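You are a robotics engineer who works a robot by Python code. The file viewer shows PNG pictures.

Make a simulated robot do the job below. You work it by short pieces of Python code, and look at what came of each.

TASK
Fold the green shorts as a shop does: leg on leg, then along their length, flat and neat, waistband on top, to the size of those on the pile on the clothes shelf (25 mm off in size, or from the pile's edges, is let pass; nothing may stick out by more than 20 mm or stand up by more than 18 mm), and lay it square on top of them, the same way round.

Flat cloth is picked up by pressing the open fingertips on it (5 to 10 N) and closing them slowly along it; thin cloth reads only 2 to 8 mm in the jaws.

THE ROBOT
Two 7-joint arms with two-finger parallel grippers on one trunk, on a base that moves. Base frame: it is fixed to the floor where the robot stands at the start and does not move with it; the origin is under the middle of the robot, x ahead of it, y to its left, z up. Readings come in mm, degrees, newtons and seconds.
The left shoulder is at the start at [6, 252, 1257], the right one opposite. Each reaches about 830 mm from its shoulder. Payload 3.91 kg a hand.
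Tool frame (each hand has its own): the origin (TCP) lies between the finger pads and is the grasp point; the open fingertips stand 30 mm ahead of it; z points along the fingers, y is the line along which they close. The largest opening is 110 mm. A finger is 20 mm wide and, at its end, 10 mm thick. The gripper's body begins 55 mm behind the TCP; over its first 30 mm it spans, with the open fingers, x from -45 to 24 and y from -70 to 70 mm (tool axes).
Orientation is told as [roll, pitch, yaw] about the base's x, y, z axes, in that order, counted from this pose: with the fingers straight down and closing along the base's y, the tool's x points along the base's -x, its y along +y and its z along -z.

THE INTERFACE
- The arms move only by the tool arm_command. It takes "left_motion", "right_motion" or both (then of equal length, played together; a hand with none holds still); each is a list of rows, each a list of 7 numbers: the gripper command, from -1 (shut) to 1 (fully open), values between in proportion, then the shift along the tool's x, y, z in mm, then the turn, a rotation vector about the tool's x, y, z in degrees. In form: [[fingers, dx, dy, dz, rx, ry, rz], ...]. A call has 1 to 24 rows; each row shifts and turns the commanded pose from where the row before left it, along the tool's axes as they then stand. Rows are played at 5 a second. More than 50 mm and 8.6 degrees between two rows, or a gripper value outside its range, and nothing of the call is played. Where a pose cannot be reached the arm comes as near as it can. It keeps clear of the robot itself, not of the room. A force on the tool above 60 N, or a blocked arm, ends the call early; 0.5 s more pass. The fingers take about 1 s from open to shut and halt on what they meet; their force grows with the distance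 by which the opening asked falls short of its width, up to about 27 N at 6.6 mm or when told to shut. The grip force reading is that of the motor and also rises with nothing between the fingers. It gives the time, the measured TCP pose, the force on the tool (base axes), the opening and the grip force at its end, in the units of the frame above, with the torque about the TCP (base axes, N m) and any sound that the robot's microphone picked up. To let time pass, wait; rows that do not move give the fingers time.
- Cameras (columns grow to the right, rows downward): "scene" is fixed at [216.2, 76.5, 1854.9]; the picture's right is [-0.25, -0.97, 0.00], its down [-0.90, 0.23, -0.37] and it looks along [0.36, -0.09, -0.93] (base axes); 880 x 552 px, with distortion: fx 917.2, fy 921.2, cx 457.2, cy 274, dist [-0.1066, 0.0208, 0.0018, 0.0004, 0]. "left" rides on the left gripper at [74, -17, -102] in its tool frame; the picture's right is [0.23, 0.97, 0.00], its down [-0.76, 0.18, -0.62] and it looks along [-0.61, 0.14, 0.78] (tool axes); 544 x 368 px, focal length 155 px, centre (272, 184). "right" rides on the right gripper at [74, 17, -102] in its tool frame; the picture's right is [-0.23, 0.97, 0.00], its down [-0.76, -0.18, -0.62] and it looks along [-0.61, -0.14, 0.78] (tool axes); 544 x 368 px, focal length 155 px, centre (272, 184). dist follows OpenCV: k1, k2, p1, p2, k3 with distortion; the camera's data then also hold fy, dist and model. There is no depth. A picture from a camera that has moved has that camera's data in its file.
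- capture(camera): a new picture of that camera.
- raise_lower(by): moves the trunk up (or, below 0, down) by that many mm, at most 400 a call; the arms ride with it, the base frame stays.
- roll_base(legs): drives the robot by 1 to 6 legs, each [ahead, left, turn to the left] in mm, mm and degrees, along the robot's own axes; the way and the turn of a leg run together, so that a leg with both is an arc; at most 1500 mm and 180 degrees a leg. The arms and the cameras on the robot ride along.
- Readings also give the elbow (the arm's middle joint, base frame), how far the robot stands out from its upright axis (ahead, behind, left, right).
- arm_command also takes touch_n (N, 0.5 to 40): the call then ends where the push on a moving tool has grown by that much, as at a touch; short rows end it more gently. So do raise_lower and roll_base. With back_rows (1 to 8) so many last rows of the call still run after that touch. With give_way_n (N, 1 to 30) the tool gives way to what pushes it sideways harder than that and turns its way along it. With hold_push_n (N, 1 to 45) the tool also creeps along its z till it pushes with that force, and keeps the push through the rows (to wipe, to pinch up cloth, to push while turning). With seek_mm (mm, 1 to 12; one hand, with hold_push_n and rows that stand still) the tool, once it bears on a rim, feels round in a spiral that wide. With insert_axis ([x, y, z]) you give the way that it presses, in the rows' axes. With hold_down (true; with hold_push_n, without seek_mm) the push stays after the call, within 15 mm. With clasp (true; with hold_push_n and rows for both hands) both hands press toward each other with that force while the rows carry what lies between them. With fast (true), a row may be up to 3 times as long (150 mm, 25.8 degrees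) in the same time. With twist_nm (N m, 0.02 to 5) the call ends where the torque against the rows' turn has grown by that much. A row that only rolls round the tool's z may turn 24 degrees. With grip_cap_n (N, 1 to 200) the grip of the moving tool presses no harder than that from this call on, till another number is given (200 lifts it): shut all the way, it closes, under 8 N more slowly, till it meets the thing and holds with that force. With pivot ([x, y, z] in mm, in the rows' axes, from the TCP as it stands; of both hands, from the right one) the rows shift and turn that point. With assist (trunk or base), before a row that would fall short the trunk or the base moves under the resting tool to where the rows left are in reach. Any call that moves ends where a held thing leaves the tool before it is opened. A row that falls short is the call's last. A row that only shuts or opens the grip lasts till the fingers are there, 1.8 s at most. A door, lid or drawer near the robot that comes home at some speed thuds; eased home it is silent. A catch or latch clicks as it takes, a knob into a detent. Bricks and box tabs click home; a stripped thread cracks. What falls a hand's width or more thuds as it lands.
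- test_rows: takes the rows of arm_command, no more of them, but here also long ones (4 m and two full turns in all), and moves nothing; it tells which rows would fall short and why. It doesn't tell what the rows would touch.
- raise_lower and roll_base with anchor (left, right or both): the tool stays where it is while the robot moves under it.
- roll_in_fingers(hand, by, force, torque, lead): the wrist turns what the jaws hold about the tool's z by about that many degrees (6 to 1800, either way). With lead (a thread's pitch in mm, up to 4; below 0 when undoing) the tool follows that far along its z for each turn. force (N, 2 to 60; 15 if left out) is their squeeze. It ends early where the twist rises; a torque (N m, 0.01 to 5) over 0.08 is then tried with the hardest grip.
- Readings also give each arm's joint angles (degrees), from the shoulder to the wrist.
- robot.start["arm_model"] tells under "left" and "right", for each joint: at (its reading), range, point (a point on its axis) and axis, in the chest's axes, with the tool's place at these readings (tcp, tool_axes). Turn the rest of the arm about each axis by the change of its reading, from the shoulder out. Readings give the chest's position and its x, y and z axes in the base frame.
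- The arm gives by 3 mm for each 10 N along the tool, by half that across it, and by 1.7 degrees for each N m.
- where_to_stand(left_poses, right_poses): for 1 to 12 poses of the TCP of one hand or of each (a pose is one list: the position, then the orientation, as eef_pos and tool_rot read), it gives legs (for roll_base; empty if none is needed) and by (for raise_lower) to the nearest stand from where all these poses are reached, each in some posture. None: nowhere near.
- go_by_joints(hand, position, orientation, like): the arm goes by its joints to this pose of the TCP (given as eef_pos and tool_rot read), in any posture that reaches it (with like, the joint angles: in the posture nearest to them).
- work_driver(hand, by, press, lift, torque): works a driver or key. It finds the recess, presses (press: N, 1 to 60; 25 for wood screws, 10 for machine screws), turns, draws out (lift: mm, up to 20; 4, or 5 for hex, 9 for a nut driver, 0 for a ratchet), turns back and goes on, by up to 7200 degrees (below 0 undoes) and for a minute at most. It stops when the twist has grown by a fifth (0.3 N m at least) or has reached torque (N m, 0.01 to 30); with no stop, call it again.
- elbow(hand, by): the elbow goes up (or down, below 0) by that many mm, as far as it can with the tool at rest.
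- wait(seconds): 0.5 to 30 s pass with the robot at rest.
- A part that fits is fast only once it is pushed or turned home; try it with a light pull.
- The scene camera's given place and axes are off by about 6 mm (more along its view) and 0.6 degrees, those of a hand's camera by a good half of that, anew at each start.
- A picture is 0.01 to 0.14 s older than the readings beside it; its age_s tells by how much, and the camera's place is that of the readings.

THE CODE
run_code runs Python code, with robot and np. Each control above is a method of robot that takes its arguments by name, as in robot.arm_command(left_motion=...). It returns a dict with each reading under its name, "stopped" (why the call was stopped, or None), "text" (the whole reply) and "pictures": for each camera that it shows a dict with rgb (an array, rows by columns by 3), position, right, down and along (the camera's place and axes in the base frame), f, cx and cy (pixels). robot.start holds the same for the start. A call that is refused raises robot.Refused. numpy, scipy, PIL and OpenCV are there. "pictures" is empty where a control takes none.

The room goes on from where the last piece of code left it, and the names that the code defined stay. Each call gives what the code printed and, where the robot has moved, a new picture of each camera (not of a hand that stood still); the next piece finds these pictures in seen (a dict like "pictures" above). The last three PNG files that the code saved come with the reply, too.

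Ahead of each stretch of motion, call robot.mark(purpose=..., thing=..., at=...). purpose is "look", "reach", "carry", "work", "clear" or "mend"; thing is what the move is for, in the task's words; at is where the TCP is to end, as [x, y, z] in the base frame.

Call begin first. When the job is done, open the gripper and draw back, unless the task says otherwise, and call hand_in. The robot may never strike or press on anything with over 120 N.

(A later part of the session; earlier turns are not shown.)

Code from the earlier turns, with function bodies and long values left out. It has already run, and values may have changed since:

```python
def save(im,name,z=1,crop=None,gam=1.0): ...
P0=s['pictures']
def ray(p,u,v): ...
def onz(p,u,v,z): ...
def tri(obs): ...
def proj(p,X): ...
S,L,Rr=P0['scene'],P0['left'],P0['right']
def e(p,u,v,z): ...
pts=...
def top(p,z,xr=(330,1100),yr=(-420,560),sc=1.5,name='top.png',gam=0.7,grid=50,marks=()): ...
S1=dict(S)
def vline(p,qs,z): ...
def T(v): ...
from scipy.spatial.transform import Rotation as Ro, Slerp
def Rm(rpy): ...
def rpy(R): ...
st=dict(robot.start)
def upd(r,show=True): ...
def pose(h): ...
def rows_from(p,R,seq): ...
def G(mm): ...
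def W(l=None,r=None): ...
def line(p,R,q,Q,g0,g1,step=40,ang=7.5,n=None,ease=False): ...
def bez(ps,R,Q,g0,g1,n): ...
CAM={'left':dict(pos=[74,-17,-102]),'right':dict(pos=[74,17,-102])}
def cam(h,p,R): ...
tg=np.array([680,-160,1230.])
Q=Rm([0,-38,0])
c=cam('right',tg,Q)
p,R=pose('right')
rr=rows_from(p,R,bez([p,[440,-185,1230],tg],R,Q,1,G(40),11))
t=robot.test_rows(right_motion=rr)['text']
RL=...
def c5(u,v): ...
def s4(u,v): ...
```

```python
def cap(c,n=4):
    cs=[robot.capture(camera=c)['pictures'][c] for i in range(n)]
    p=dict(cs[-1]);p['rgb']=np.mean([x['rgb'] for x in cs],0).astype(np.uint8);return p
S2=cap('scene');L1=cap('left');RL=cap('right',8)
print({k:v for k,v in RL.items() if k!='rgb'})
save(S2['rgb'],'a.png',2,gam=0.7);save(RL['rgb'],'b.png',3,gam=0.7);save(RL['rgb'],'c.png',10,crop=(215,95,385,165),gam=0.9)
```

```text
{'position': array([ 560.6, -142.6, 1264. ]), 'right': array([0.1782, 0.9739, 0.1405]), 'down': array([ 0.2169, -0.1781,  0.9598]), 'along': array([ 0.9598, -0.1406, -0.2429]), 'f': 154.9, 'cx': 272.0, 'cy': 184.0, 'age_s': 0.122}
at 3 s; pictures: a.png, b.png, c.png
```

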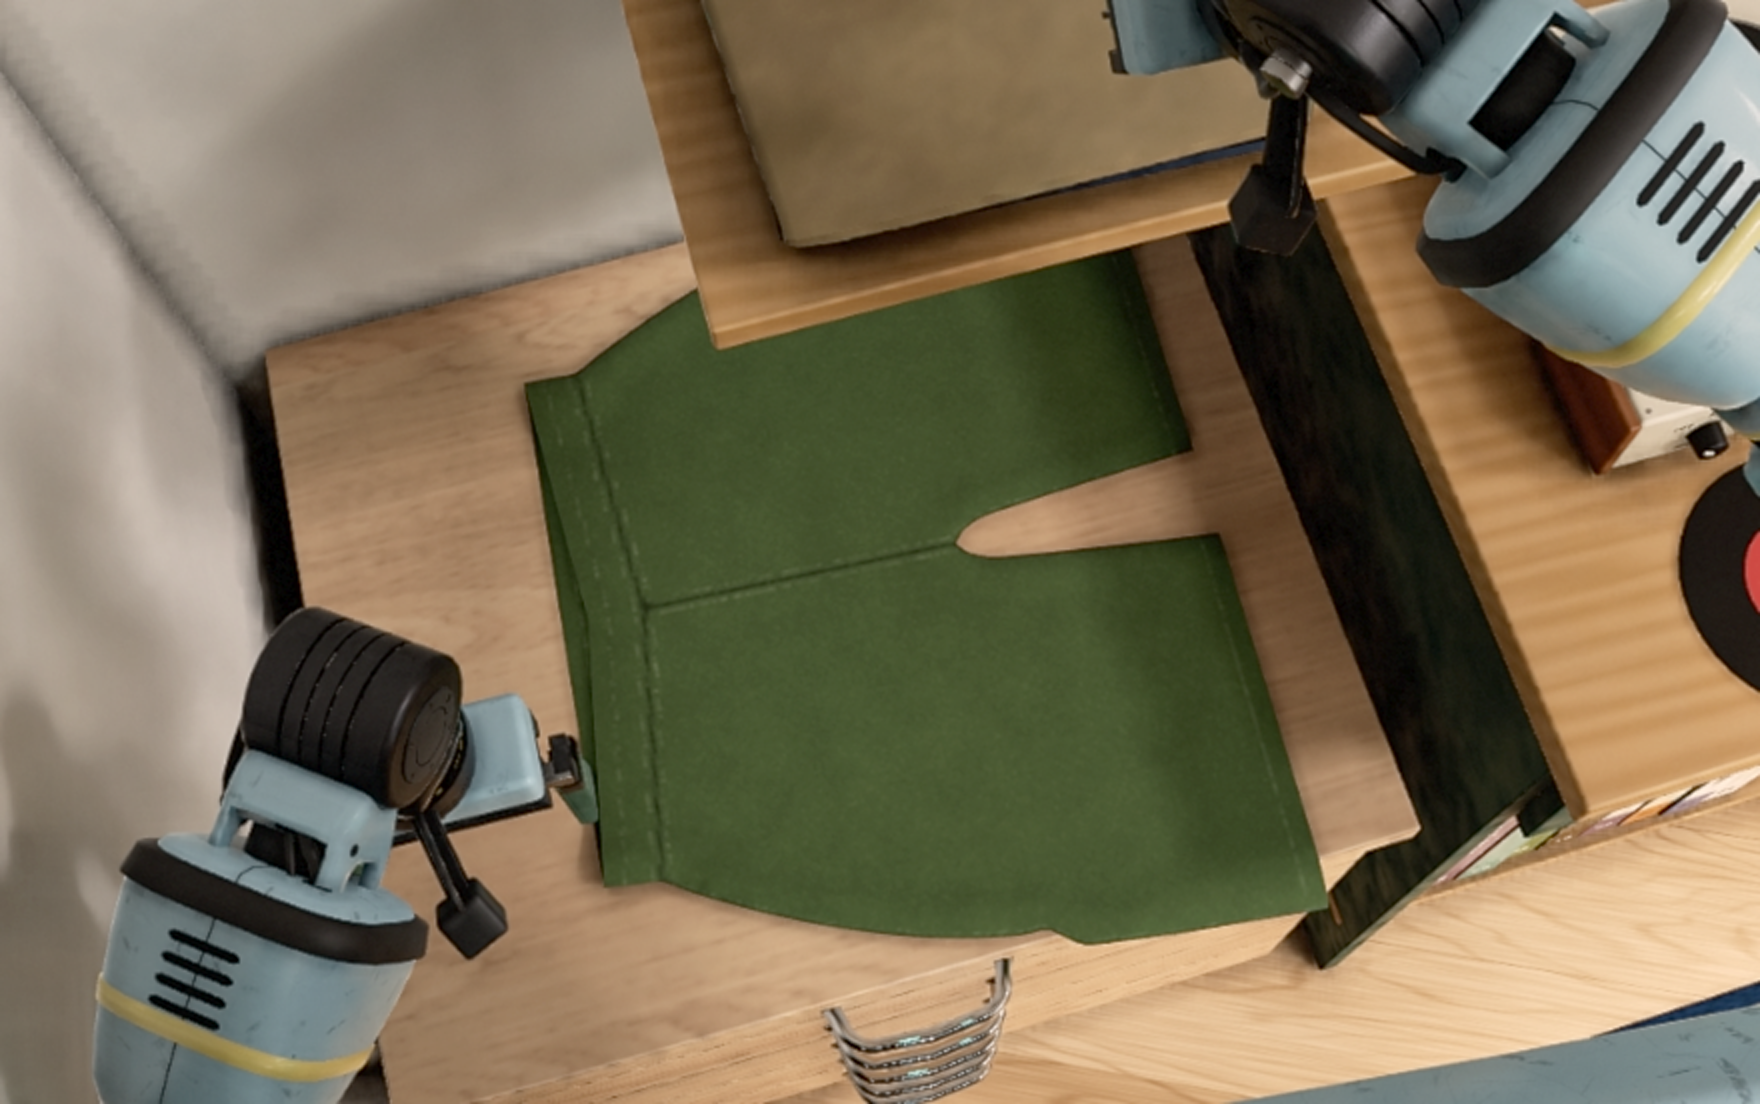

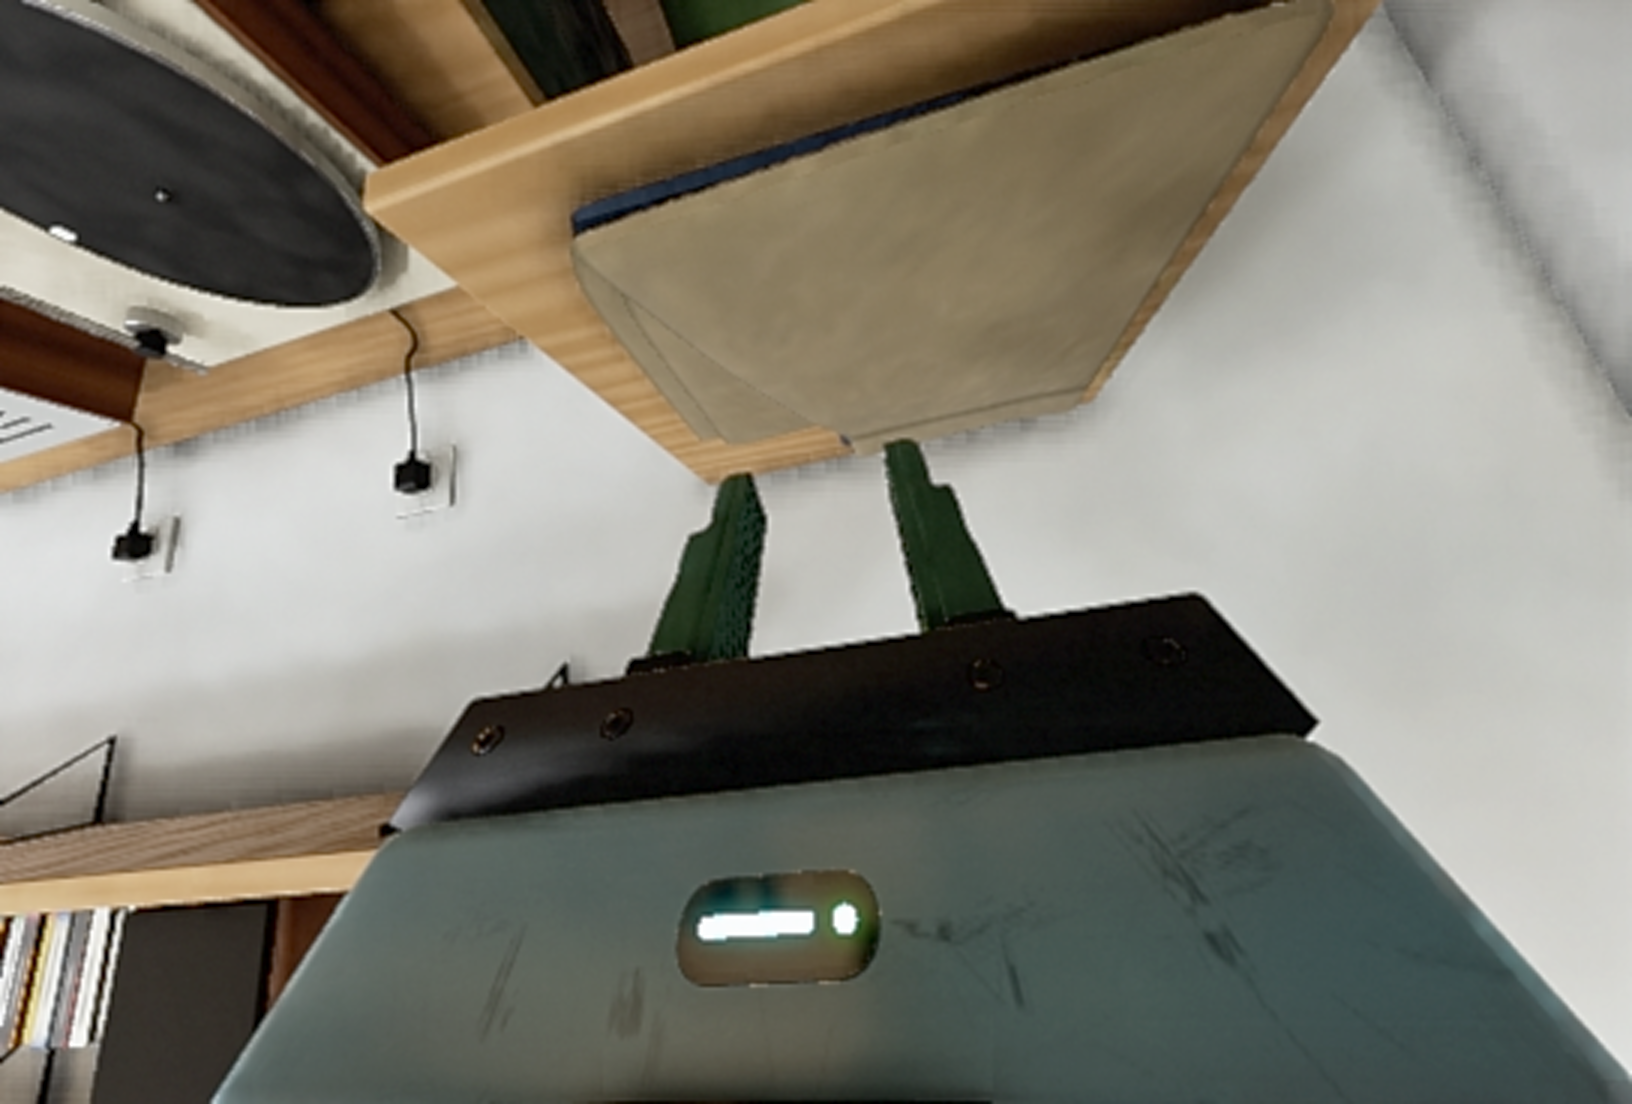

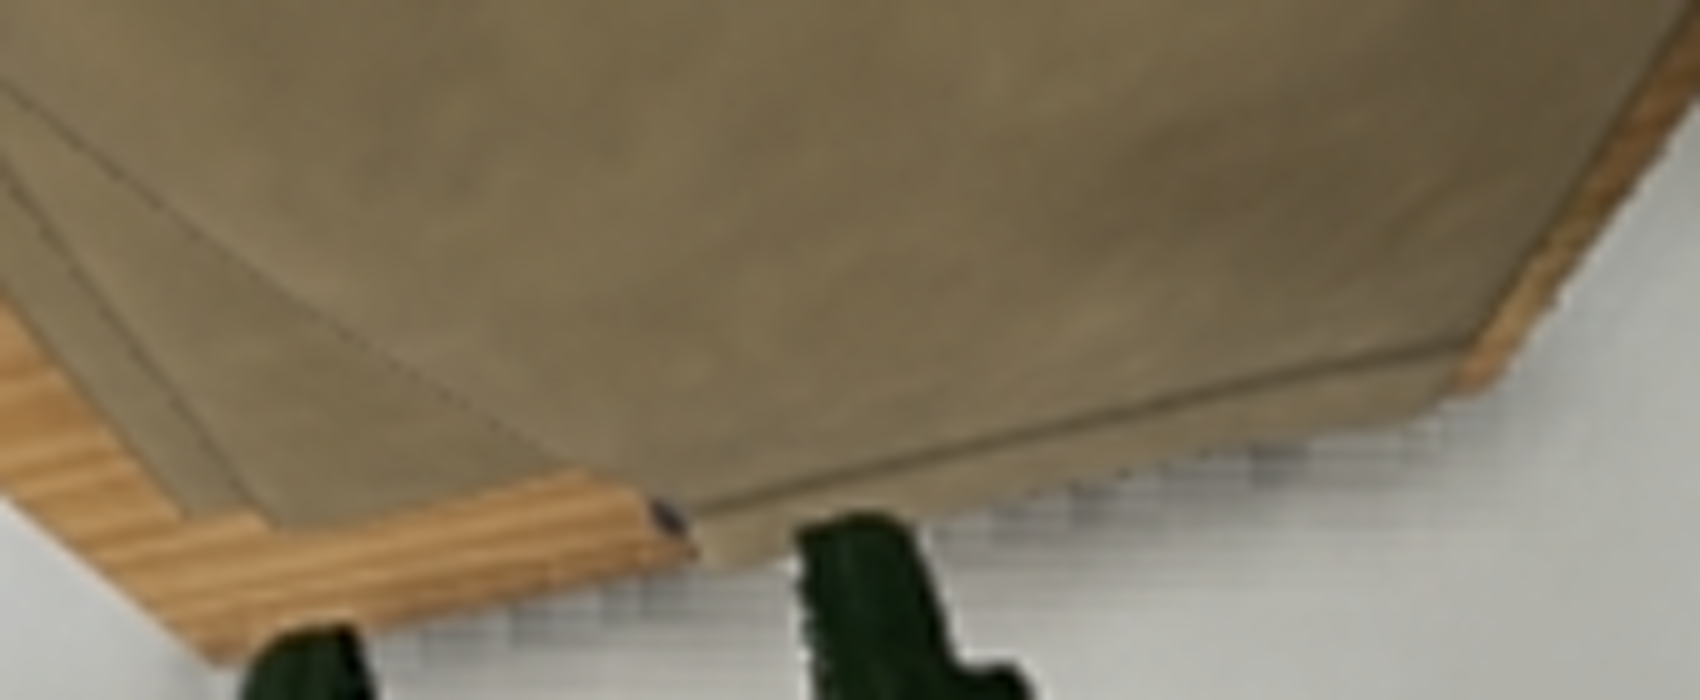

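```python
from scipy.optimize import least_squares
from scipy.ndimage import map_coordinates, gaussian_filter
def edge(p,a,b,z,n=10,w=2.5):
    a=(np.array(a)+.5)/z-.5;b=(np.array(b)+.5)/z-.5
    t=(b-a)/np.linalg.norm(b-a);nn=np.array([-t[1],t[0]]);im=p['rgb'].astype(float);out=[]
    s=np.arange(-w-1,w+1.01,.1)
    for f in np.linspace(.06,.94,n):
        c=a+(b-a)*f;pr=0
        for k in(-3,-2,-1,0,1,2,3):
            q=c+k*t+s[:,None]*nn
            pr=pr+np.stack([map_coordinates(im[...,j],[q[:,1],q[:,0]],order=1,mode='nearest') for j in range(3)],1)
        g=np.linalg.norm(np.gradient(gaussian_filter(pr,(6,0)),axis=0),axis=1);g[:10]=0;g[-10:]=0
        out.append(c+s[g.argmax()]*nn)
    return out
V=dict(S=S1,S2=S2,L=L1,R=Rr,RL=RL);own=dict(S='S',S2='S',L='L',R='R',RL='R')
# (view, a, b, zoom, axis, name of the first coordinate, of the second)
E=[('S',(622,0),(712,325),2,0,'sl','zs'),('RL',(1380,5),(1095,398),3,0,'sl','zs'),
('S',(1390,3),(1453,140),2,0,'sr','zs'),('RL',(372,215),(520,335),3,0,'sr','zs'),('RL',(530,342),(705,480),3,0,'sr','zs'),
('S',(725,347),(1445,167),2,1,'sf','zb'),('RL',(385,165),(805,2),3,1,'sf','zb'),
('RL',(755,475),(848,453),3,1,'xw','zs'),('RL',(5,492),(515,340),3,1,'xw2','zc'),
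('S2',(268,360),(302,600),2,0,'tl','zt'),('L',(1022,215),(865,635),3,0,'tl','zt'),('R',(1625,205),(1340,640),3,0,'tl','zt'),
('S2',(1190,240),(1418,828),2,0,'tr','zt'),('L',(2,180),(290,590),3,0,'tr','zt'),('R',(692,380),(798,645),3,0,'tr','zt'),('RL',(603,3),(631,62),3,0,'tr','zt'),
('S2',(275,349),(680,243),2,1,'tb','zt'),('L',(730,125),(1015,203),3,1,'tf','zt'),('S2',(1325,861),(1412,836),2,1,'tf','zt'),('R',(700,367),(765,358),3,1,'tf','zt'),
('S2',(1316,205),(1568,812),2,0,'cl','zcb'),('RL',(466,3),(533,103),3,0,'cl','zcb'),('L',(3,612),(143,722),3,0,'cl','zcb')]
obs=[]
for v,a,b,z,ax,n1,n2 in E:
    n=int(np.clip(np.hypot(a[0]-b[0],a[1]-b[1])/z/15,3,8))
    obs+=[(v,q,ax,n1,n2,0.5) for q in edge(V[v],a,b,z,n)]
for v,qs,z in(('S',[(0,65),(120,225),(240,385)],2),('R',[(1345,648),(1632,905)],3),('RL',[(1385,15),(1632,415)],3)):
    obs+=[(v,(np.array(q)+.5)/z-.5,2,'xw3','yw',2.) for q in qs]
PT={k:[(v,(np.array(q)+.5)/z-.5) for v,q,z in zip(('S','L','R'),pts[k],(2,3,3)) if q] for k in('crotch','nearin','farin','seam','wb','notch')}
PT['spindle']=[('S',(np.array((1728,147))+.5)/2-.5),('RL',(np.array((162,195))+.5)/3-.5)]
g0=dict(psi=1.6,sl=50,zs=1053,sr=-360,sf=675,zb=1033,xw=1000,xw2=1000,zc=790,tl=380,zt=620,tr=-335,tb=985,tf=400,cl=-380,zcb=765,xw3=1000,yw=410)
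gn=list(g0)
def corr(p,d,who):
    q=dict(p);B=np.c_[p['right'],p['down'],p['along']];B2=B@Ro.from_rotvec(np.radians(d[:3])).as_matrix()
    q['right'],q['down'],q['along']=B2.T;q['position']=p['position']+B@d[3:6];return q
def unpack(x):
    g=dict(zip(gn,x[:len(gn)]));o=len(gn);D=dict(S=x[o:o+6],L=x[o+6:o+12],R=x[o+12:o+18]);return g,D,x[o+18:o+24],x[o+24:].reshape(-1,3)
def res(x):
    g,D,ex,Xs=unpack(x);C={v:corr(V[v],D[own[v]]+(ex if v=='RL' else 0),0) for v in V};Rz=Ro.from_euler('z',g['psi'],degrees=True).as_matrix();r=[]
    for v,q,ax,n1,n2,sg in obs:
        P=np.zeros(3);P[[i for i in range(3) if i!=ax]]=g[n1],g[n2];P=Rz@P;d=Rz[:,ax]
        o,u=ray(C[v],*q);nn=np.cross(P-o,d);nn/=np.linalg.norm(nn)
        r.append(nn@u*C[v]['f']/sg/max(u@C[v]['along'],.3)/1.5)
    for X,(k,ob) in zip(Xs,PT.items()):
        for v,q in ob: r+=list((proj(C[v],X)[0]-q)/0.6)
        if k!='spindle': r.append((X[2]-g['zt']-4)/2)
    r+=list(D['S']/[.4,.4,.4,4,4,7])+list(D['L']/[.25,.25,.25,3,3,3])+list(D['R']/[.25,.25,.25,3,3,3])+list(ex/[.2,.2,.2,2,2,2])
    r+=[(g['xw']-g['xw3'])/4,(g['xw2']-g['xw3']+8)/12,(g['zc']-g['zcb']-25)/8]
    return np.array(r)
x0=np.r_[list(g0.values()),np.zeros(24),np.array([tri([(V[v],*q) for v,q in ob])[0] for ob in PT.values()]).ravel()]
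sol=least_squares(res,x0,loss='soft_l1');g,D,ex,Xs=unpack(sol.x)
sd=np.sqrt(np.diag(np.linalg.inv(sol.jac.T@sol.jac)))
print({k:(round(v,1),round(s_,1)) for (k,v),s_ in zip(g.items(),sd)});print({k:v.round(2) for k,v in D.items()},ex.round(2));print(dict(zip(PT,Xs.round(1))));print(np.round(sol.fun[:len(obs)],1))
```

```text
{'psi': (np.float64(1.5), np.float64(0.2)), 'sl': (np.float64(52.9), np.float64(3.2)), 'zs': (np.float64(1052.6), np.float64(4.5)), 'sr': (np.float64(-348.6), np.float64(4.8)), 'sf': (np.float64(685.6), np.float64(30.3)), 'zb': (np.float64(1015.0), np.float64(55.6)), 'xw': (np.float64(1017.6), np.float64(7.6)), 'xw2': (np.float64(1012.7), np.float64(9.5)), 'zc': (np.float64(792.4), np.float64(8.7)), 'tl': (np.float64(379.1), np.float64(4.4)), 'zt': (np.float64(616.9), np.float64(5.4)), 'tr': (np.float64(-338.3), np.float64(4.2)), 'tb': (np.float64(1006.0), np.float64(6.1)), 'tf': (np.float64(408.7), np.float64(3.0)), 'cl': (np.float64(-380.6), np.float64(4.4)), 'zcb': (np.float64(765.9), np.float64(5.1)), 'xw3': (np.float64(1017.2), np.float64(8.1)), 'yw': (np.float64(420.3), np.float64(6.0))}
{'S': array([ 0.42, -0.18,  0.15, -3.66, -0.24,  3.06]), 'L': array([-0.17,  0.  ,  0.24,  0.63,  0.83, -2.6 ]), 'R': array([-0.71,  0.23, -0.01, -2.7 , -1.64,  1.23])} [-0.03  0.02  0.05 -0.03 -0.46  0.43]
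{'crotch': array([703.6, -71.6, 620.6]), 'nearin': array([ 661.6, -259. ,  620.3]), 'farin': array([ 731.7, -259.7,  620.7]), 'seam': array([711.5, 157.3, 620.3]), 'wb': array([514.2, 184.7, 626.7]), 'notch': array([418. , -60.2, 619.6]), 'spindle': array([ 744.6, -595.2,  877.8])}
[-0.2  0.6  0.4  0.5 -0.1  0.1 -0.3 -1.  -0.4  0.  -0.1 -0.3  0.1  0.2
  0.2  0.2 -0.  -0.   0.1  0.3  0.3  0.2 -0.6  0.1  0.2 -0.4 -0.5 -0.3
 -0.2 -0.3 -0.1 -0.1 -0.1 -0.   0.   0.2  0.5 -0.3 -0.1 -0.1 -0.1  0.
  0.1  0.2  0.2  0.1 -0.3  0.3 -0.1 -0.2  0.1  0.5  0.3  0.  -0.4  0.
  0.3 -0.  -0.1  0.   0.  -0.1 -0.2 -0.1 -0.5 -0.2 -0.1  0.  -0.   0.2
  0.1  0.2 -0.4 -0.2 -0.1  0.4  0.4  0.5  0.5  0.6 -0.3 -0.5 -0.4  0.
 -0.1  0.2  0.1  0.4  0.9  0.6  0.5  0.3  0.1 -0.  -0.3 -0.5  0.3  0.3
  0.1  0.3  0.2  0.5 -0.5 -0.7 -1.   1.8 -0.5 -0.3 -0.1 -0.1  0.   0.1
 -0.   1.9 -0.3  0.2 -0.4 -0.3  0.2  3.2 -1.5 -1.3 -2.3  2.1  1.7 -0.2
 -0.4 -0.3 -0.4 -0.1 -0.1  0.  -0.1  6.4  5.9  5.6  0.1 -0.1 -0.2 -0.3
  0.3  0.7 -0.3 -0.4 -0.1 -0.4]
at 3 s; pictures: none, as the robot has not moved
```

```python
def cs(p,who,extra=0): return corr(p,D[who]+extra,0)
Sc=cs(S1,'S');RLc=cs(RL,'R',ex);Lc=cs(L1,'L')
top(Sc,1080,xr=(650,1030),yr=(-370,100),sc=3,name='a.png',gam=0.8,grid=25)
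top(RLc,1080,xr=(650,1030),yr=(-370,100),sc=3,name='b.png',gam=0.9,grid=25)
top(cs(S2,'S'),621,xr=(350,1030),yr=(-400,420),sc=2,name='c.png')
def c10(u,v): return (RLc,215+(u+.5)/10-.5,95+(v+.5)/10-.5)
for z in (1068,1074,1080,1086):
    print(z,[onz(*c10(*q),z).round(0)[:2] for q in [(705,572),(690,513),(1475,343),(1400,425),(280,533),(575,468),(185,518)]])
print('bracket',onz(RLc,189,222,1300), [ (lambda o,d:o+d*(1020-o[0])/d[0])(*ray(RLc,*q)).round(0) for q in [(189,222),(38,246),(34,274),(130,265)]])
print('clothes bracket',[ (lambda o,d:o+d*(1020-o[0])/d[0])(*ray(Lc,*q)).round(0) for q in [(30,291),(0,318)]])
```

```text
1068 [array([ 993., -154.]), array([ 953., -155.]), array([952.,  48.]), array([992.,  43.]), array([ 915., -259.]), array([ 915., -180.]), array([ 898., -277.])]
1074 [array([ 980., -154.]), array([ 941., -154.]), array([940.,  42.]), array([979.,  37.]), array([ 904., -255.]), array([ 904., -179.]), array([ 887., -273.])]
1080 [array([ 966., -154.]), array([ 929., -154.]), array([928.,  36.]), array([965.,  31.]), array([ 893., -251.]), array([ 893., -178.]), array([ 877., -269.])]
1086 [array([ 953., -153.]), array([ 917., -154.]), array([916.,  30.]), array([952.,  25.]), array([ 882., -248.]), array([ 882., -177.]), array([ 866., -265.])]
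bracket [  50.88364395  245.58720155 1300.        ] [array([1020., -496., 1226.]), array([ 1020., -1132.,  1226.]), array([ 1020., -1125.,  1324.]), array([1020., -712., 1333.])]
clothes bracket [array([1020., -273.,  895.]), array([1020., -276.,  949.])]
at 3 s; pictures: a.png, b.png, c.png
```

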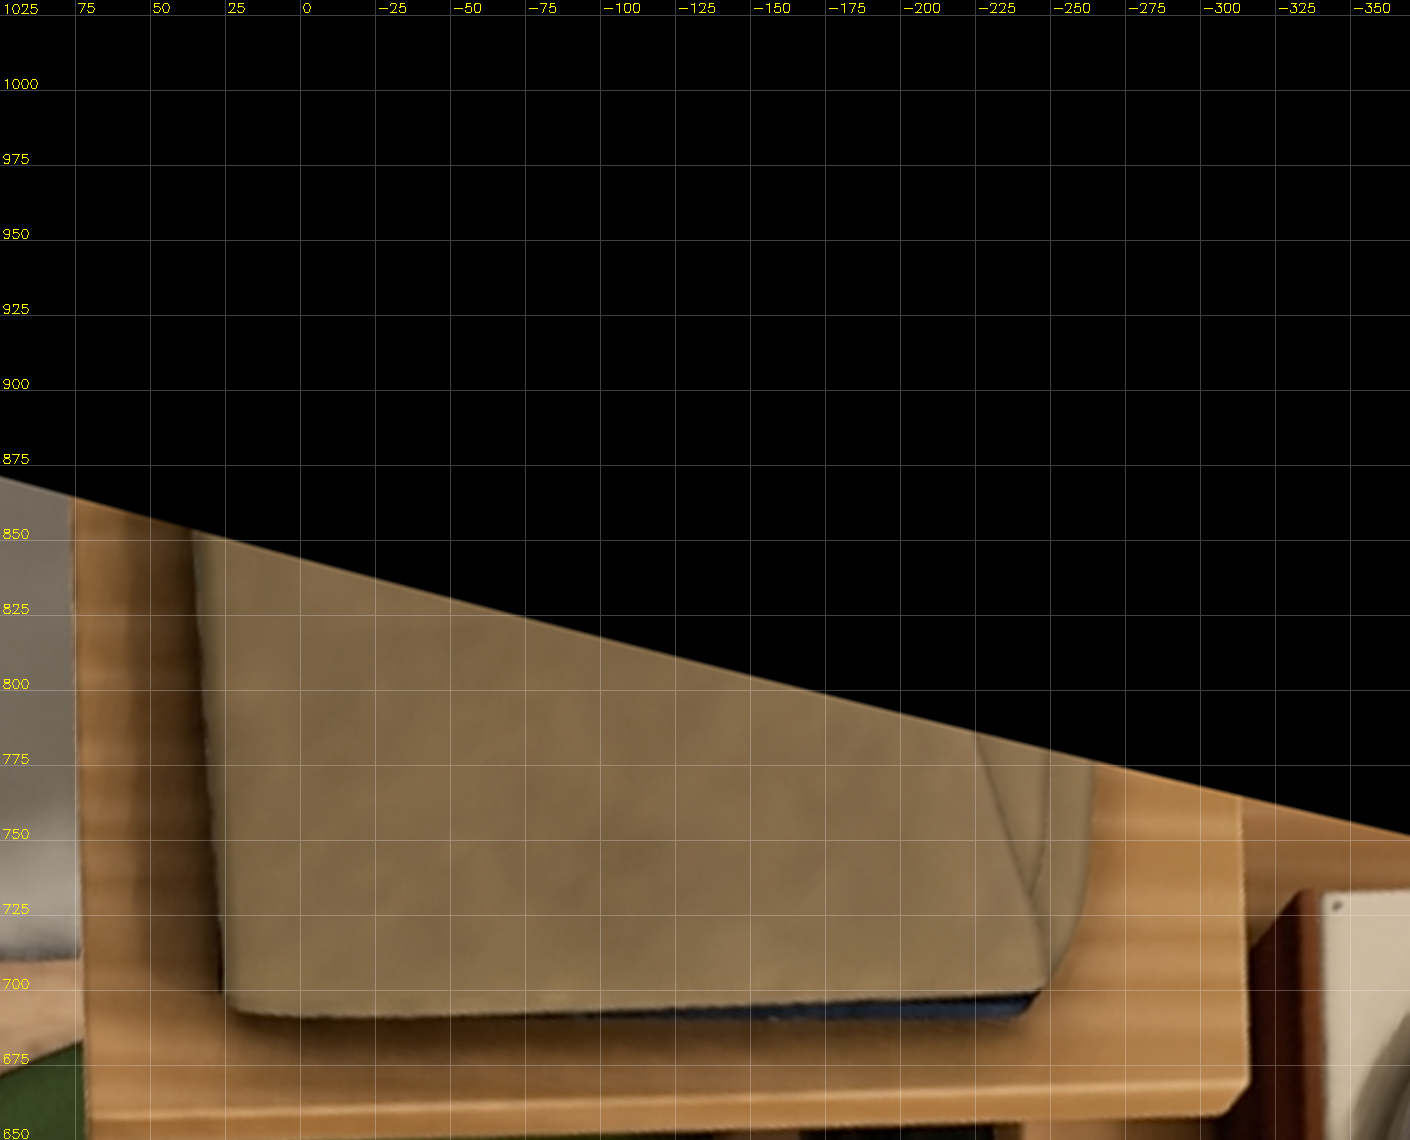

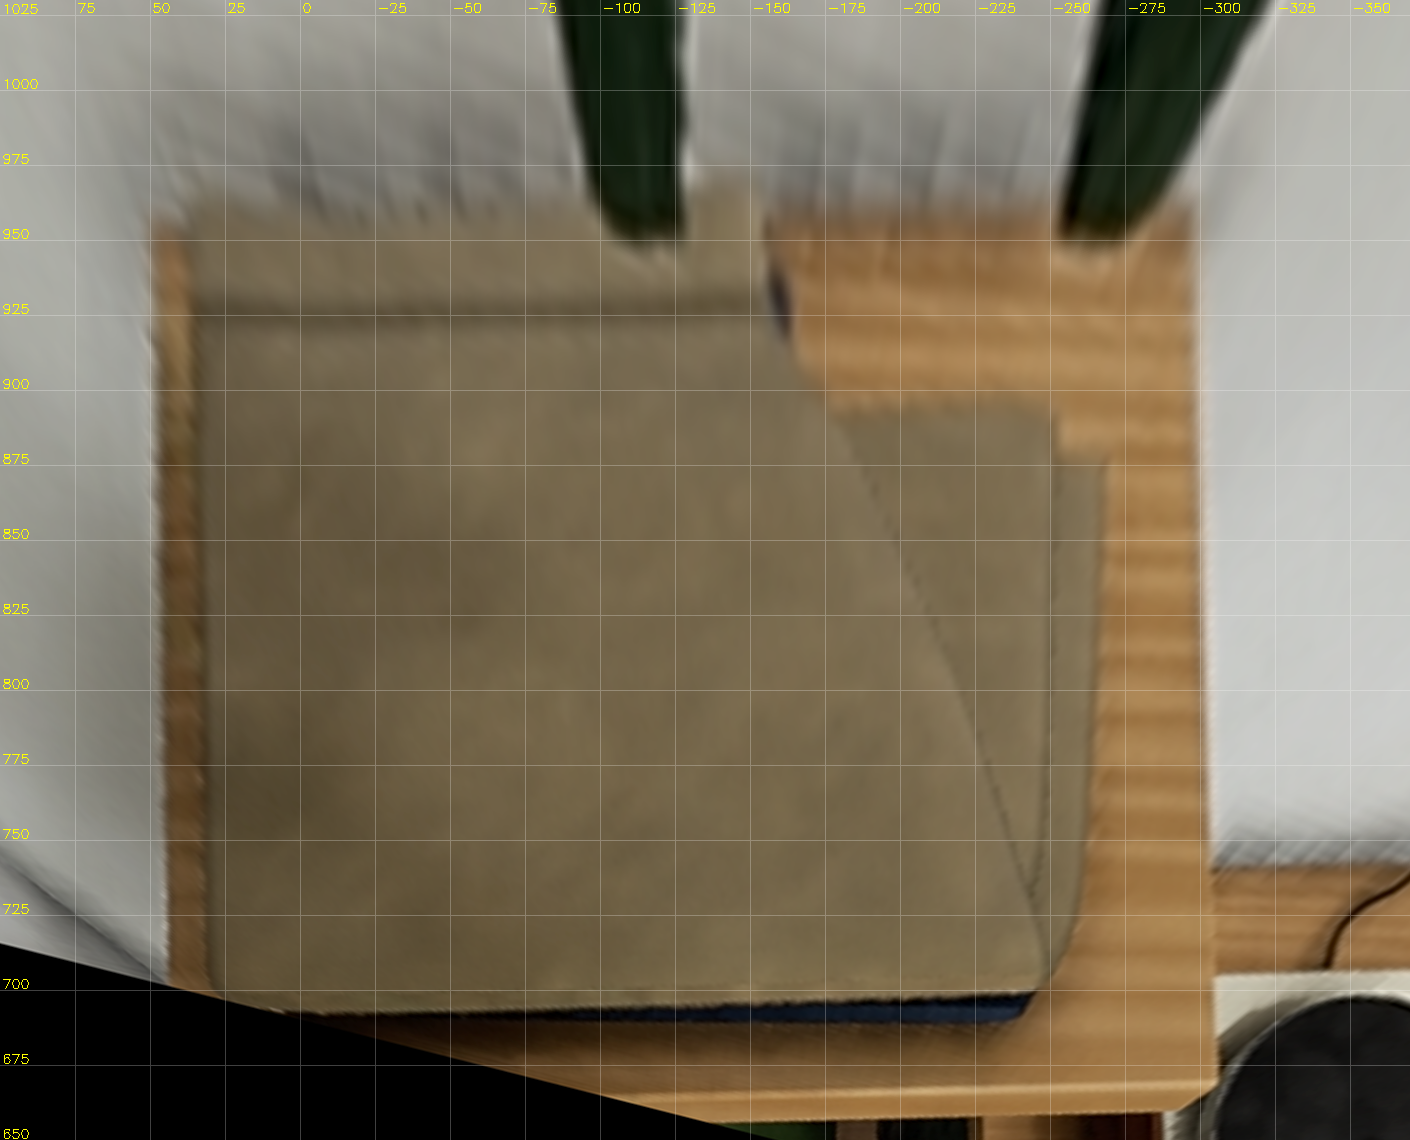

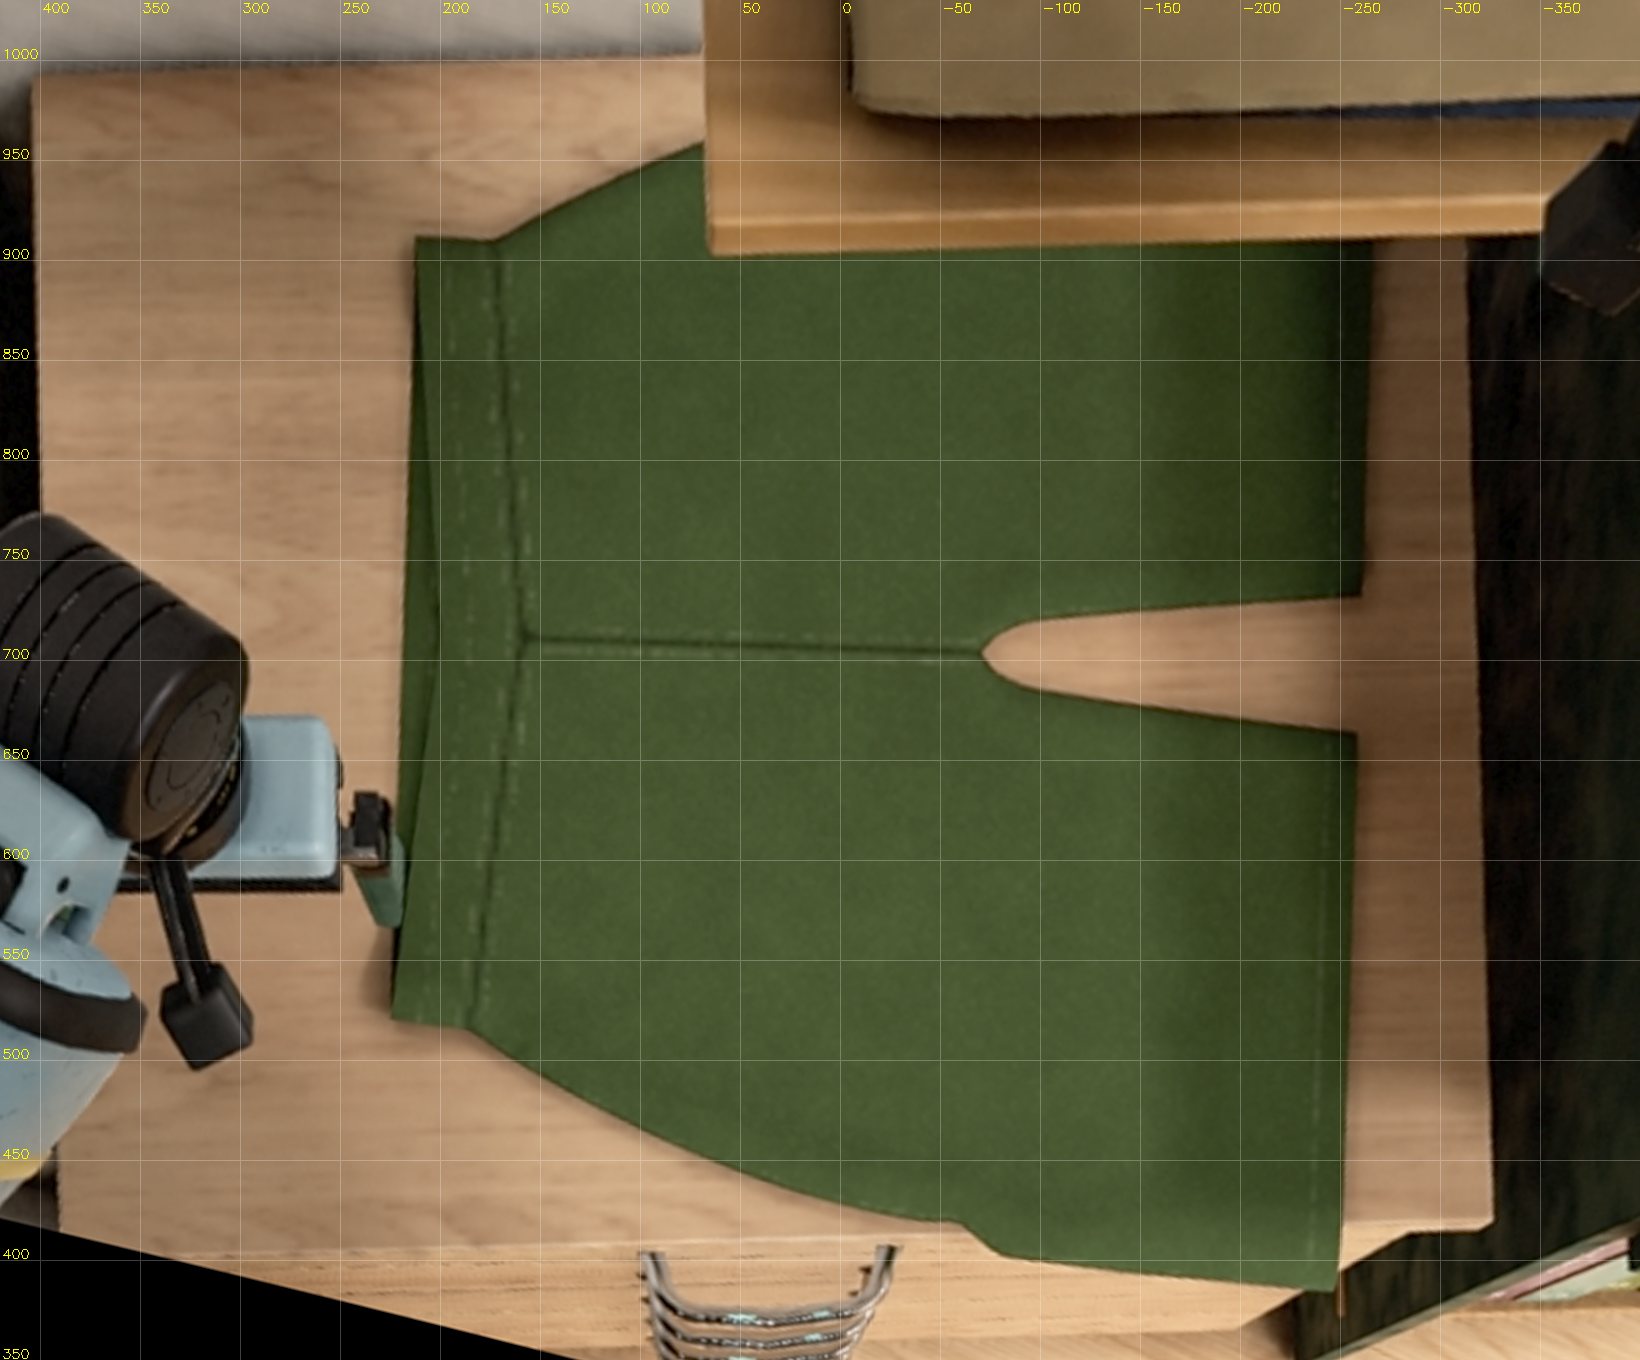

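```python
AM=robot.start['arm_model']
def chest(s=None):
    s=s or st; return np.array(s['chest position'],float),np.array(s['chest axes'],float).T
def fk(h,q,ch):
    m=AM[h];Rc=np.eye(3);t=np.zeros(3);P=[];A=[]
    for i in range(7):
        a=np.array(m['axis'][i]);a=a/np.linalg.norm(a);p=np.array(m['point'][i])
        P.append(Rc@p+t);A.append(Rc@a)
        Ri=Ro.from_rotvec(a*np.radians(q[i]-m['at'][i])).as_matrix()
        t=t+Rc@(p-Ri@p);Rc=Rc@Ri
    c,C=ch
    T_=np.array(m['tool_axes']).T
    return c+C@(Rc@np.array(m['tcp'])+t),C@Rc@T_,c+np.array(P)@C.T,np.array(A)@C.T
def jac(h,q,ch):
    p,R,P,A=fk(h,q,ch);return p,R,np.r_[np.cross(A,p-P).T/1000,A.T],P
def ik(h,q,ch,tp,tR,it=30,k0=0,q0=None):
    q=np.array(q,float);lo,hi=np.array(AM[h]['range']).T
    for i in range(it):
        p,R,J,P=jac(h,q,ch);e_=np.r_[(tp-p)/1000,Ro.from_matrix(tR@R.T).as_rotvec()]
        if np.abs(e_).max()<2e-5:break
        dq=J.T@np.linalg.solve(J@J.T+1e-5*np.eye(6),e_);dq*=min(1,.2/np.abs(dq).max())
        q=np.clip(q+np.degrees(dq),lo,hi)
    return q,np.linalg.norm(e_[:3])*1000
ch=chest()
print(fk('right',st['right_joint angles'],ch)[0],rpy(fk('right',st['right_joint angles'],ch)[1]),fk('right',st['right_joint angles'],ch)[2].round(0))
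q=robot.start['right_joint angles'];p=np.array(robot.start['right_eef_pos']);R=Rm(robot.start['right_tool_rot'])
for g_,tp,tR in bez([p,[440,-185,1230],tg],R,Q,1,1,44): q,er=ik('right',q,ch,tp,tR)
print(q.round(1),er,fk('right',q,ch)[2][3].round(0),st['right_joint angles'])
def swivel(h,q,ch):
    P=fk(h,q,ch)[2];s,e_,w=P[1],P[3],P[5];u=(w-s)/np.linalg.norm(w-s);o=e_-s-u*((e_-s)@u)
    dn=np.array([0,0,-1.]);dn=dn-u*(dn@u);dn/=np.linalg.norm(dn);ou=np.cross(u,dn)*(1 if h=='left' else -1)
    return np.degrees(np.arctan2(o@ou,o@dn))
def selfmotion(h,q,ch,tp,tR,sgn,n=60):
    out=[];lo,hi=np.array(AM[h]['range']).T;prev=None
    for i in range(n):
        J=jac(h,q,ch)[2];nv=np.linalg.svd(J)[2][-1]
        if prev is None:
            if (swivel(h,q+nv,ch)-swivel(h,q,ch))*sgn<0: nv=-nv
        elif nv@prev<0: nv=-nv
        prev=nv;q2=q+nv*5
        if (q2<lo).any() or (q2>hi).any():break
        q,er=ik(h,q2,ch,tp,tR);out.append(q)
    return out
for h in('right','left'):
    q=np.array(st[h+'_joint angles']);p,R=fk(h,q,ch)[:2];print(h,swivel(h,q,ch))
    for sg in(1,-1):
        for x in selfmotion(h,q,ch,p,R,sg)[2::4]: print(round(swivel(h,x,ch)),x.round(0),fk(h,x,ch)[2][3].round(0))
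```

```text
[ 680.47588467 -160.10086483 1229.03113238] [-2.20804772e-02 -3.79042483e+01 -1.53813704e-02] [[   6. -182. 1257.]
 [   6. -252. 1257.]
 [ 100. -285. 1261.]
 [ 329. -334. 1279.]
 [ 419. -292. 1308.]
 [ 564. -160. 1379.]
 [ 598. -160. 1335.]]
[  99.4   18.9  -68.2   62.7 -124.1   81.3 -140.2] 0.0003185980093524005 [ 329. -333. 1277.] [99.9, 19.0, -69.3, 62.5, -123.3, 80.8, -140.0]
right 72.19531427167077
82 [ 105.   20.  -80.   63. -115.   76. -137.] [ 325. -340. 1302.]
95 [ 112.   21.  -94.   63. -105.   70. -135.] [ 319. -342. 1334.]
108 [ 119.   20. -107.   63.  -95.   63. -133.] [ 311. -336. 1364.]
122 [ 125.   17. -121.   63.  -83.   55. -134.] [ 303. -324. 1393.]
135 [ 130.   13. -133.   63.  -71.   49. -136.] [ 294. -306. 1417.]
147 [ 135.    8. -145.   63.  -58.   43. -139.] [ 287. -283. 1436.]
62 [  95.   17.  -59.   62. -131.   85. -143.] [ 332. -324. 1257.]
49 [  90.   13.  -46.   62. -143.   90. -149.] [ 335. -304. 1231.]
35 [  85.    7.  -33.   62. -154.   94. -155.] [ 335. -279. 1209.]
left 51.63653910789252
61 [ 60.  35. -53.  86.  59. -99.  39.] [ 243.  422. 1094.]
72 [ 68.  39. -67.  86.  67. -92.  42.] [ 252.  438. 1129.]
83 [ 77.  41. -81.  86.  75. -85.  45.] [ 262.  446. 1164.]
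94 [ 86.  41. -95.  86.  82. -77.  46.] [ 271.  447. 1200.]
105 [  95.   39. -109.   86.   90.  -70.   47.] [ 281.  441. 1235.]
116 [ 104.   36. -123.   86.   98.  -62.   46.] [ 290.  428. 1270.]
128 [ 111.   31. -136.   86.  107.  -54.   44.] [ 299.  407. 1303.]
42 [  50.   26.  -35.   86.   44. -109.   30.] [ 230.  384. 1048.]
30 [  46.   19.  -24.   86.   32. -114.   23.] [ 224.  350. 1024.]
at 3 s; pictures: none, as the robot has not moved
```

```python
Rroom=Ro.from_euler('z',1.5,degrees=True).as_matrix()
BOX=dict(table=([408,-338,0],[1006,379,617]),handles=([368,-40,0],[408,95,590]),shelf=([678,-349,1020],[1017,53,1053]),pile=([690,-290,1053],[970,12,1083]),
 wall=([1015,-2000,0],[1100,500,2500]),lwall=([355,420,0],[1100,540,2500]),frame=([305,412,0],[370,540,2500]),cab=([372,-1500,0],[1017,-379,793]),player=([545,-900,793],[900,-465,900]),
 rshelf=([780,-1400,1220],[1017,-450,1700]),br1=([880,-310,895],[1017,-285,1020]),br2=([880,-10,895],[1017,15,1020]))
def bd(X,b):
    X=X@Rroom;lo,hi=np.array(b[0]),np.array(b[1]);d=np.maximum(lo-X,X-hi);return np.linalg.norm(np.maximum(d,0),axis=1)+np.minimum(d.max(1),0)
def spheres(h,q,ch):
    p,R,P,A=fk(h,q,ch);S_=[]
    for t in(0,.35,.7):S_.append((*(P[2]+t*(P[3]-P[2])),62,0))
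    S_.append((*P[3],72,1))
    u=P[5]-P[4];u/=np.linalg.norm(u)
    for d,r in((290,52),(240,58),(190,64),(140,68),(110,66)):S_.append((*(P[5]-u*d),r,2))
    S_.append((*P[5],52,3));S_.append((*P[6],45,3))
    for y in(-55,0,55):
        for x in(-30,10):
            for z in(-70,-105):S_.append((*(p+R@[x,y,z]),16,4))
    S_.append((*(p+R@np.array(CAM[h]['pos'])),21,5))
    return np.array(S_)
PN=['upper','elbow','fore','wrist','body','cam']
def clear(h,q,ch):
    s=spheres(h,q,ch);o=[]
    for k,b in BOX.items():
        d=bd(s[:,:3],b)-s[:,3];i=d.argmin();o.append((round(float(d[i])),k,PN[int(s[i,4])]))
    return sorted(o)
def sim(h,seq,q=None,ch=None,show=True,sub=3):
    q=np.array(st[h+'_joint angles'] if q is None else q,float);ch=ch or chest();p,R=fk(h,q,ch)[:2];worst={};qs=[];me=0
    for i,(g_,tp,tR) in enumerate(seq):
        for _,a,b in line(p,R,tp,tR,0,0,n=sub): q,er=ik(h,q,ch,a,b)
        p,R=np.array(tp,float),tR;qs.append(q);me=max(me,er)
        for d,k,pn in clear(h,q,ch):
            if d<worst.get(k,(999,))[0]: worst[k]=(d,pn,i)
    if show: print(h,'err %.1f'%me,'q',q.round(0),'elbow',fk(h,q,ch)[2][3].round(0),'sw %.0f'%swivel(h,q,ch),{k:v for k,v in sorted(worst.items(),key=lambda x:x[1]) if v[0]<70})
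    return qs
print(clear('left',st['left_joint angles'],chest())[:3])
pl,Rl=pose('left');pr,Rr_=pose('right')
for mid in([560,150,935],[500,170,900],[600,200,935]):
    sl=bez([pl,mid,[715,175,950]],Rl,Rm([0,-40,0]),1,G(44),8)
    qs=sim('left',sl);print([(fk('left',q,ch)[2][3].round(0).tolist(),clear('left',q,ch)[0][0]) for q in qs])
```

```text
[(-24, 'frame', 'fore'), (0, 'lwall', 'fore'), (179, 'shelf', 'body')]
left err 0.0 q [ 68.  10. -50.  45.  27. -55.  31.] elbow [ 305.  284. 1111.] sw 48 {'frame': (-21, 'fore', 0), 'lwall': (12, 'fore', 0), 'shelf': (30, 'body', 6)}
[([244.0, 390.0, 1068.0], -21), ([253.0, 374.0, 1069.0], -11), ([262.0, 358.0, 1072.0], -3), ([271.0, 344.0, 1076.0], 7), ([280.0, 330.0, 1082.0], 19), ([288.0, 316.0, 1090.0], 32), ([296.0, 302.0, 1099.0], 30), ([305.0, 284.0, 1111.0], 33)]
left err 0.0 q [ 68.   9. -50.  45.  27. -55.  31.] elbow [ 305.  284. 1111.] sw 48 {'frame': (-17, 'fore', 0), 'lwall': (15, 'fore', 0), 'shelf': (33, 'body', 7)}
[([238.0, 391.0, 1061.0], -17), ([246.0, 375.0, 1061.0], -8), ([257.0, 360.0, 1064.0], -1), ([266.0, 346.0, 1070.0], 7), ([276.0, 333.0, 1078.0], 17), ([285.0, 319.0, 1086.0], 29), ([295.0, 304.0, 1097.0], 34), ([305.0, 284.0, 1111.0], 33)]
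left err 0.0 q [ 68.   9. -49.  45.  26. -55.  31.] elbow [ 305.  284. 1111.] sw 48 {'frame': (-25, 'fore', 0), 'lwall': (6, 'fore', 0), 'shelf': (33, 'body', 7)}
[([246.0, 393.0, 1072.0], -25), ([254.0, 380.0, 1074.0], -18), ([263.0, 367.0, 1077.0], -11), ([271.0, 354.0, 1081.0], -2), ([279.0, 339.0, 1086.0], 10), ([287.0, 323.0, 1091.0], 25), ([295.0, 306.0, 1099.0], 40), ([305.0, 284.0, 1111.0], 33)]
at 3 s; pictures: none, as the robot has not moved
```

```python
def go(l=None,r=None,show=True,**kw):
    a={}
    if l is not None: a['left_motion']=rows_from(*pose('left'),l)
    if r is not None: a['right_motion']=rows_from(*pose('right'),r)
    x=upd(robot.arm_command(**a,**kw),False)
    if show: brief(x)
    return x
def brief(x):
    print('stopped:',x['stopped'],'t',st['time'])
    for h in('left','right'): print(' ',h,st[h+'_eef_pos'],st[h+'_tool_rot'],'F',st[h+'_force'],'open',st[h+'_opening'],'grip',st[h+'_grasp_force'],'q',st[h+'_joint angles'],'elbow',st[h+'_elbow'])
    print('  base',st['robot x, y, heading'],'chest',st['chest position'],st['chest axes'][0],'out',st['stands out'],'trunk',st['trunk travel left (down, up)'])
    known=('left_','right_','time','trunk travel','robot x','stands out','chest')
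    ex_=[l for l in x['text'].split('\n') if not l.startswith(known)]
    if ex_: print('  ',ex_)
sl=bez([pl,[490,130,900],[715,188,945]],Rl,Rm([0,-40,0]),1,G(44),9)
sr=line(pr,Rr_,[625,-200,1225],Rm([0,-45,0]),G(40),G(44),n=9)
qs=sim('left',sl);print([clear('left',q,ch)[0][0] for q in qs]);qr=sim('right',sr)[-1]
for x in selfmotion('right',qr,ch,*sr[-1][1:],1)[2::4]: print(round(swivel('right',x,ch)),x.round(0),fk('right',x,ch)[2][3].round(0))
robot.mark(purpose='reach',thing='far leg of the green shorts',at=[715,188,945])
go(sl,sr)
```

```text
left err 0.0 q [ 68.  11. -49.  45.  27. -54.  30.] elbow [ 303.  291. 1109.] sw 48 {'frame': (-17, 'fore', 0), 'lwall': (15, 'fore', 0), 'shelf': (40, 'body', 7)}
[-17, -7, 1, 7, 14, 22, 31, 40, 46]
right err 0.0 q [  95.   34.  -69.   89. -128.   81. -130.] elbow [ 297. -417. 1256.] sw 74 {}
82 [ 102.   36.  -79.   89. -123.   76. -126.] [ 291. -424. 1285.]
94 [ 112.   36.  -93.   89. -116.   69. -122.] [ 283. -426. 1324.]
105 [ 121.   35. -107.   89. -110.   61. -118.] [ 274. -420. 1364.]
117 [ 130.   32. -121.   89. -103.   53. -115.] [ 265. -406. 1402.]
130 [ 138.   27. -134.   89.  -96.   44. -113.] [ 255. -382. 1439.]
143 [ 144.   20. -146.   89.  -87.   35. -113.] [ 244. -350. 1470.]
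stopped: None t 6.2
  left [714.4, 188.1, 945.2] [0.0, -40.0, 0.0] F [-0.1, -0.2, 0.5] open 43.8 grip 0.0 q [67.4, 10.5, -47.5, 46.2, 26.0, -55.1, 29.0] elbow [302.0, 290.9, 1105.0]
  right [624.8, -200.8, 1226.1] [0.2, -45.1, -0.1] F [0.8, 0.0, -0.1] open 43.0 grip 0.2 q [94.9, 34.3, -67.3, 89.4, -128.3, 82.0, -130.2] elbow [296.9, -417.0, 1251.8]
  base [-0.8, 0.3, -0.0] chest [-13.4, 0.1, 1259.6] [0.9902, 0.0, -0.1397] out [740.0, 280.0, 370.0, 500.0] trunk [-511.0, 4.0]
   ["left joints allow a turn about the tool's z of: [220.0, -180.0]", "right joints allow a turn about the tool's z of: [330.0, -50.0]"]
at 6 s; pictures: scene, right, left
```

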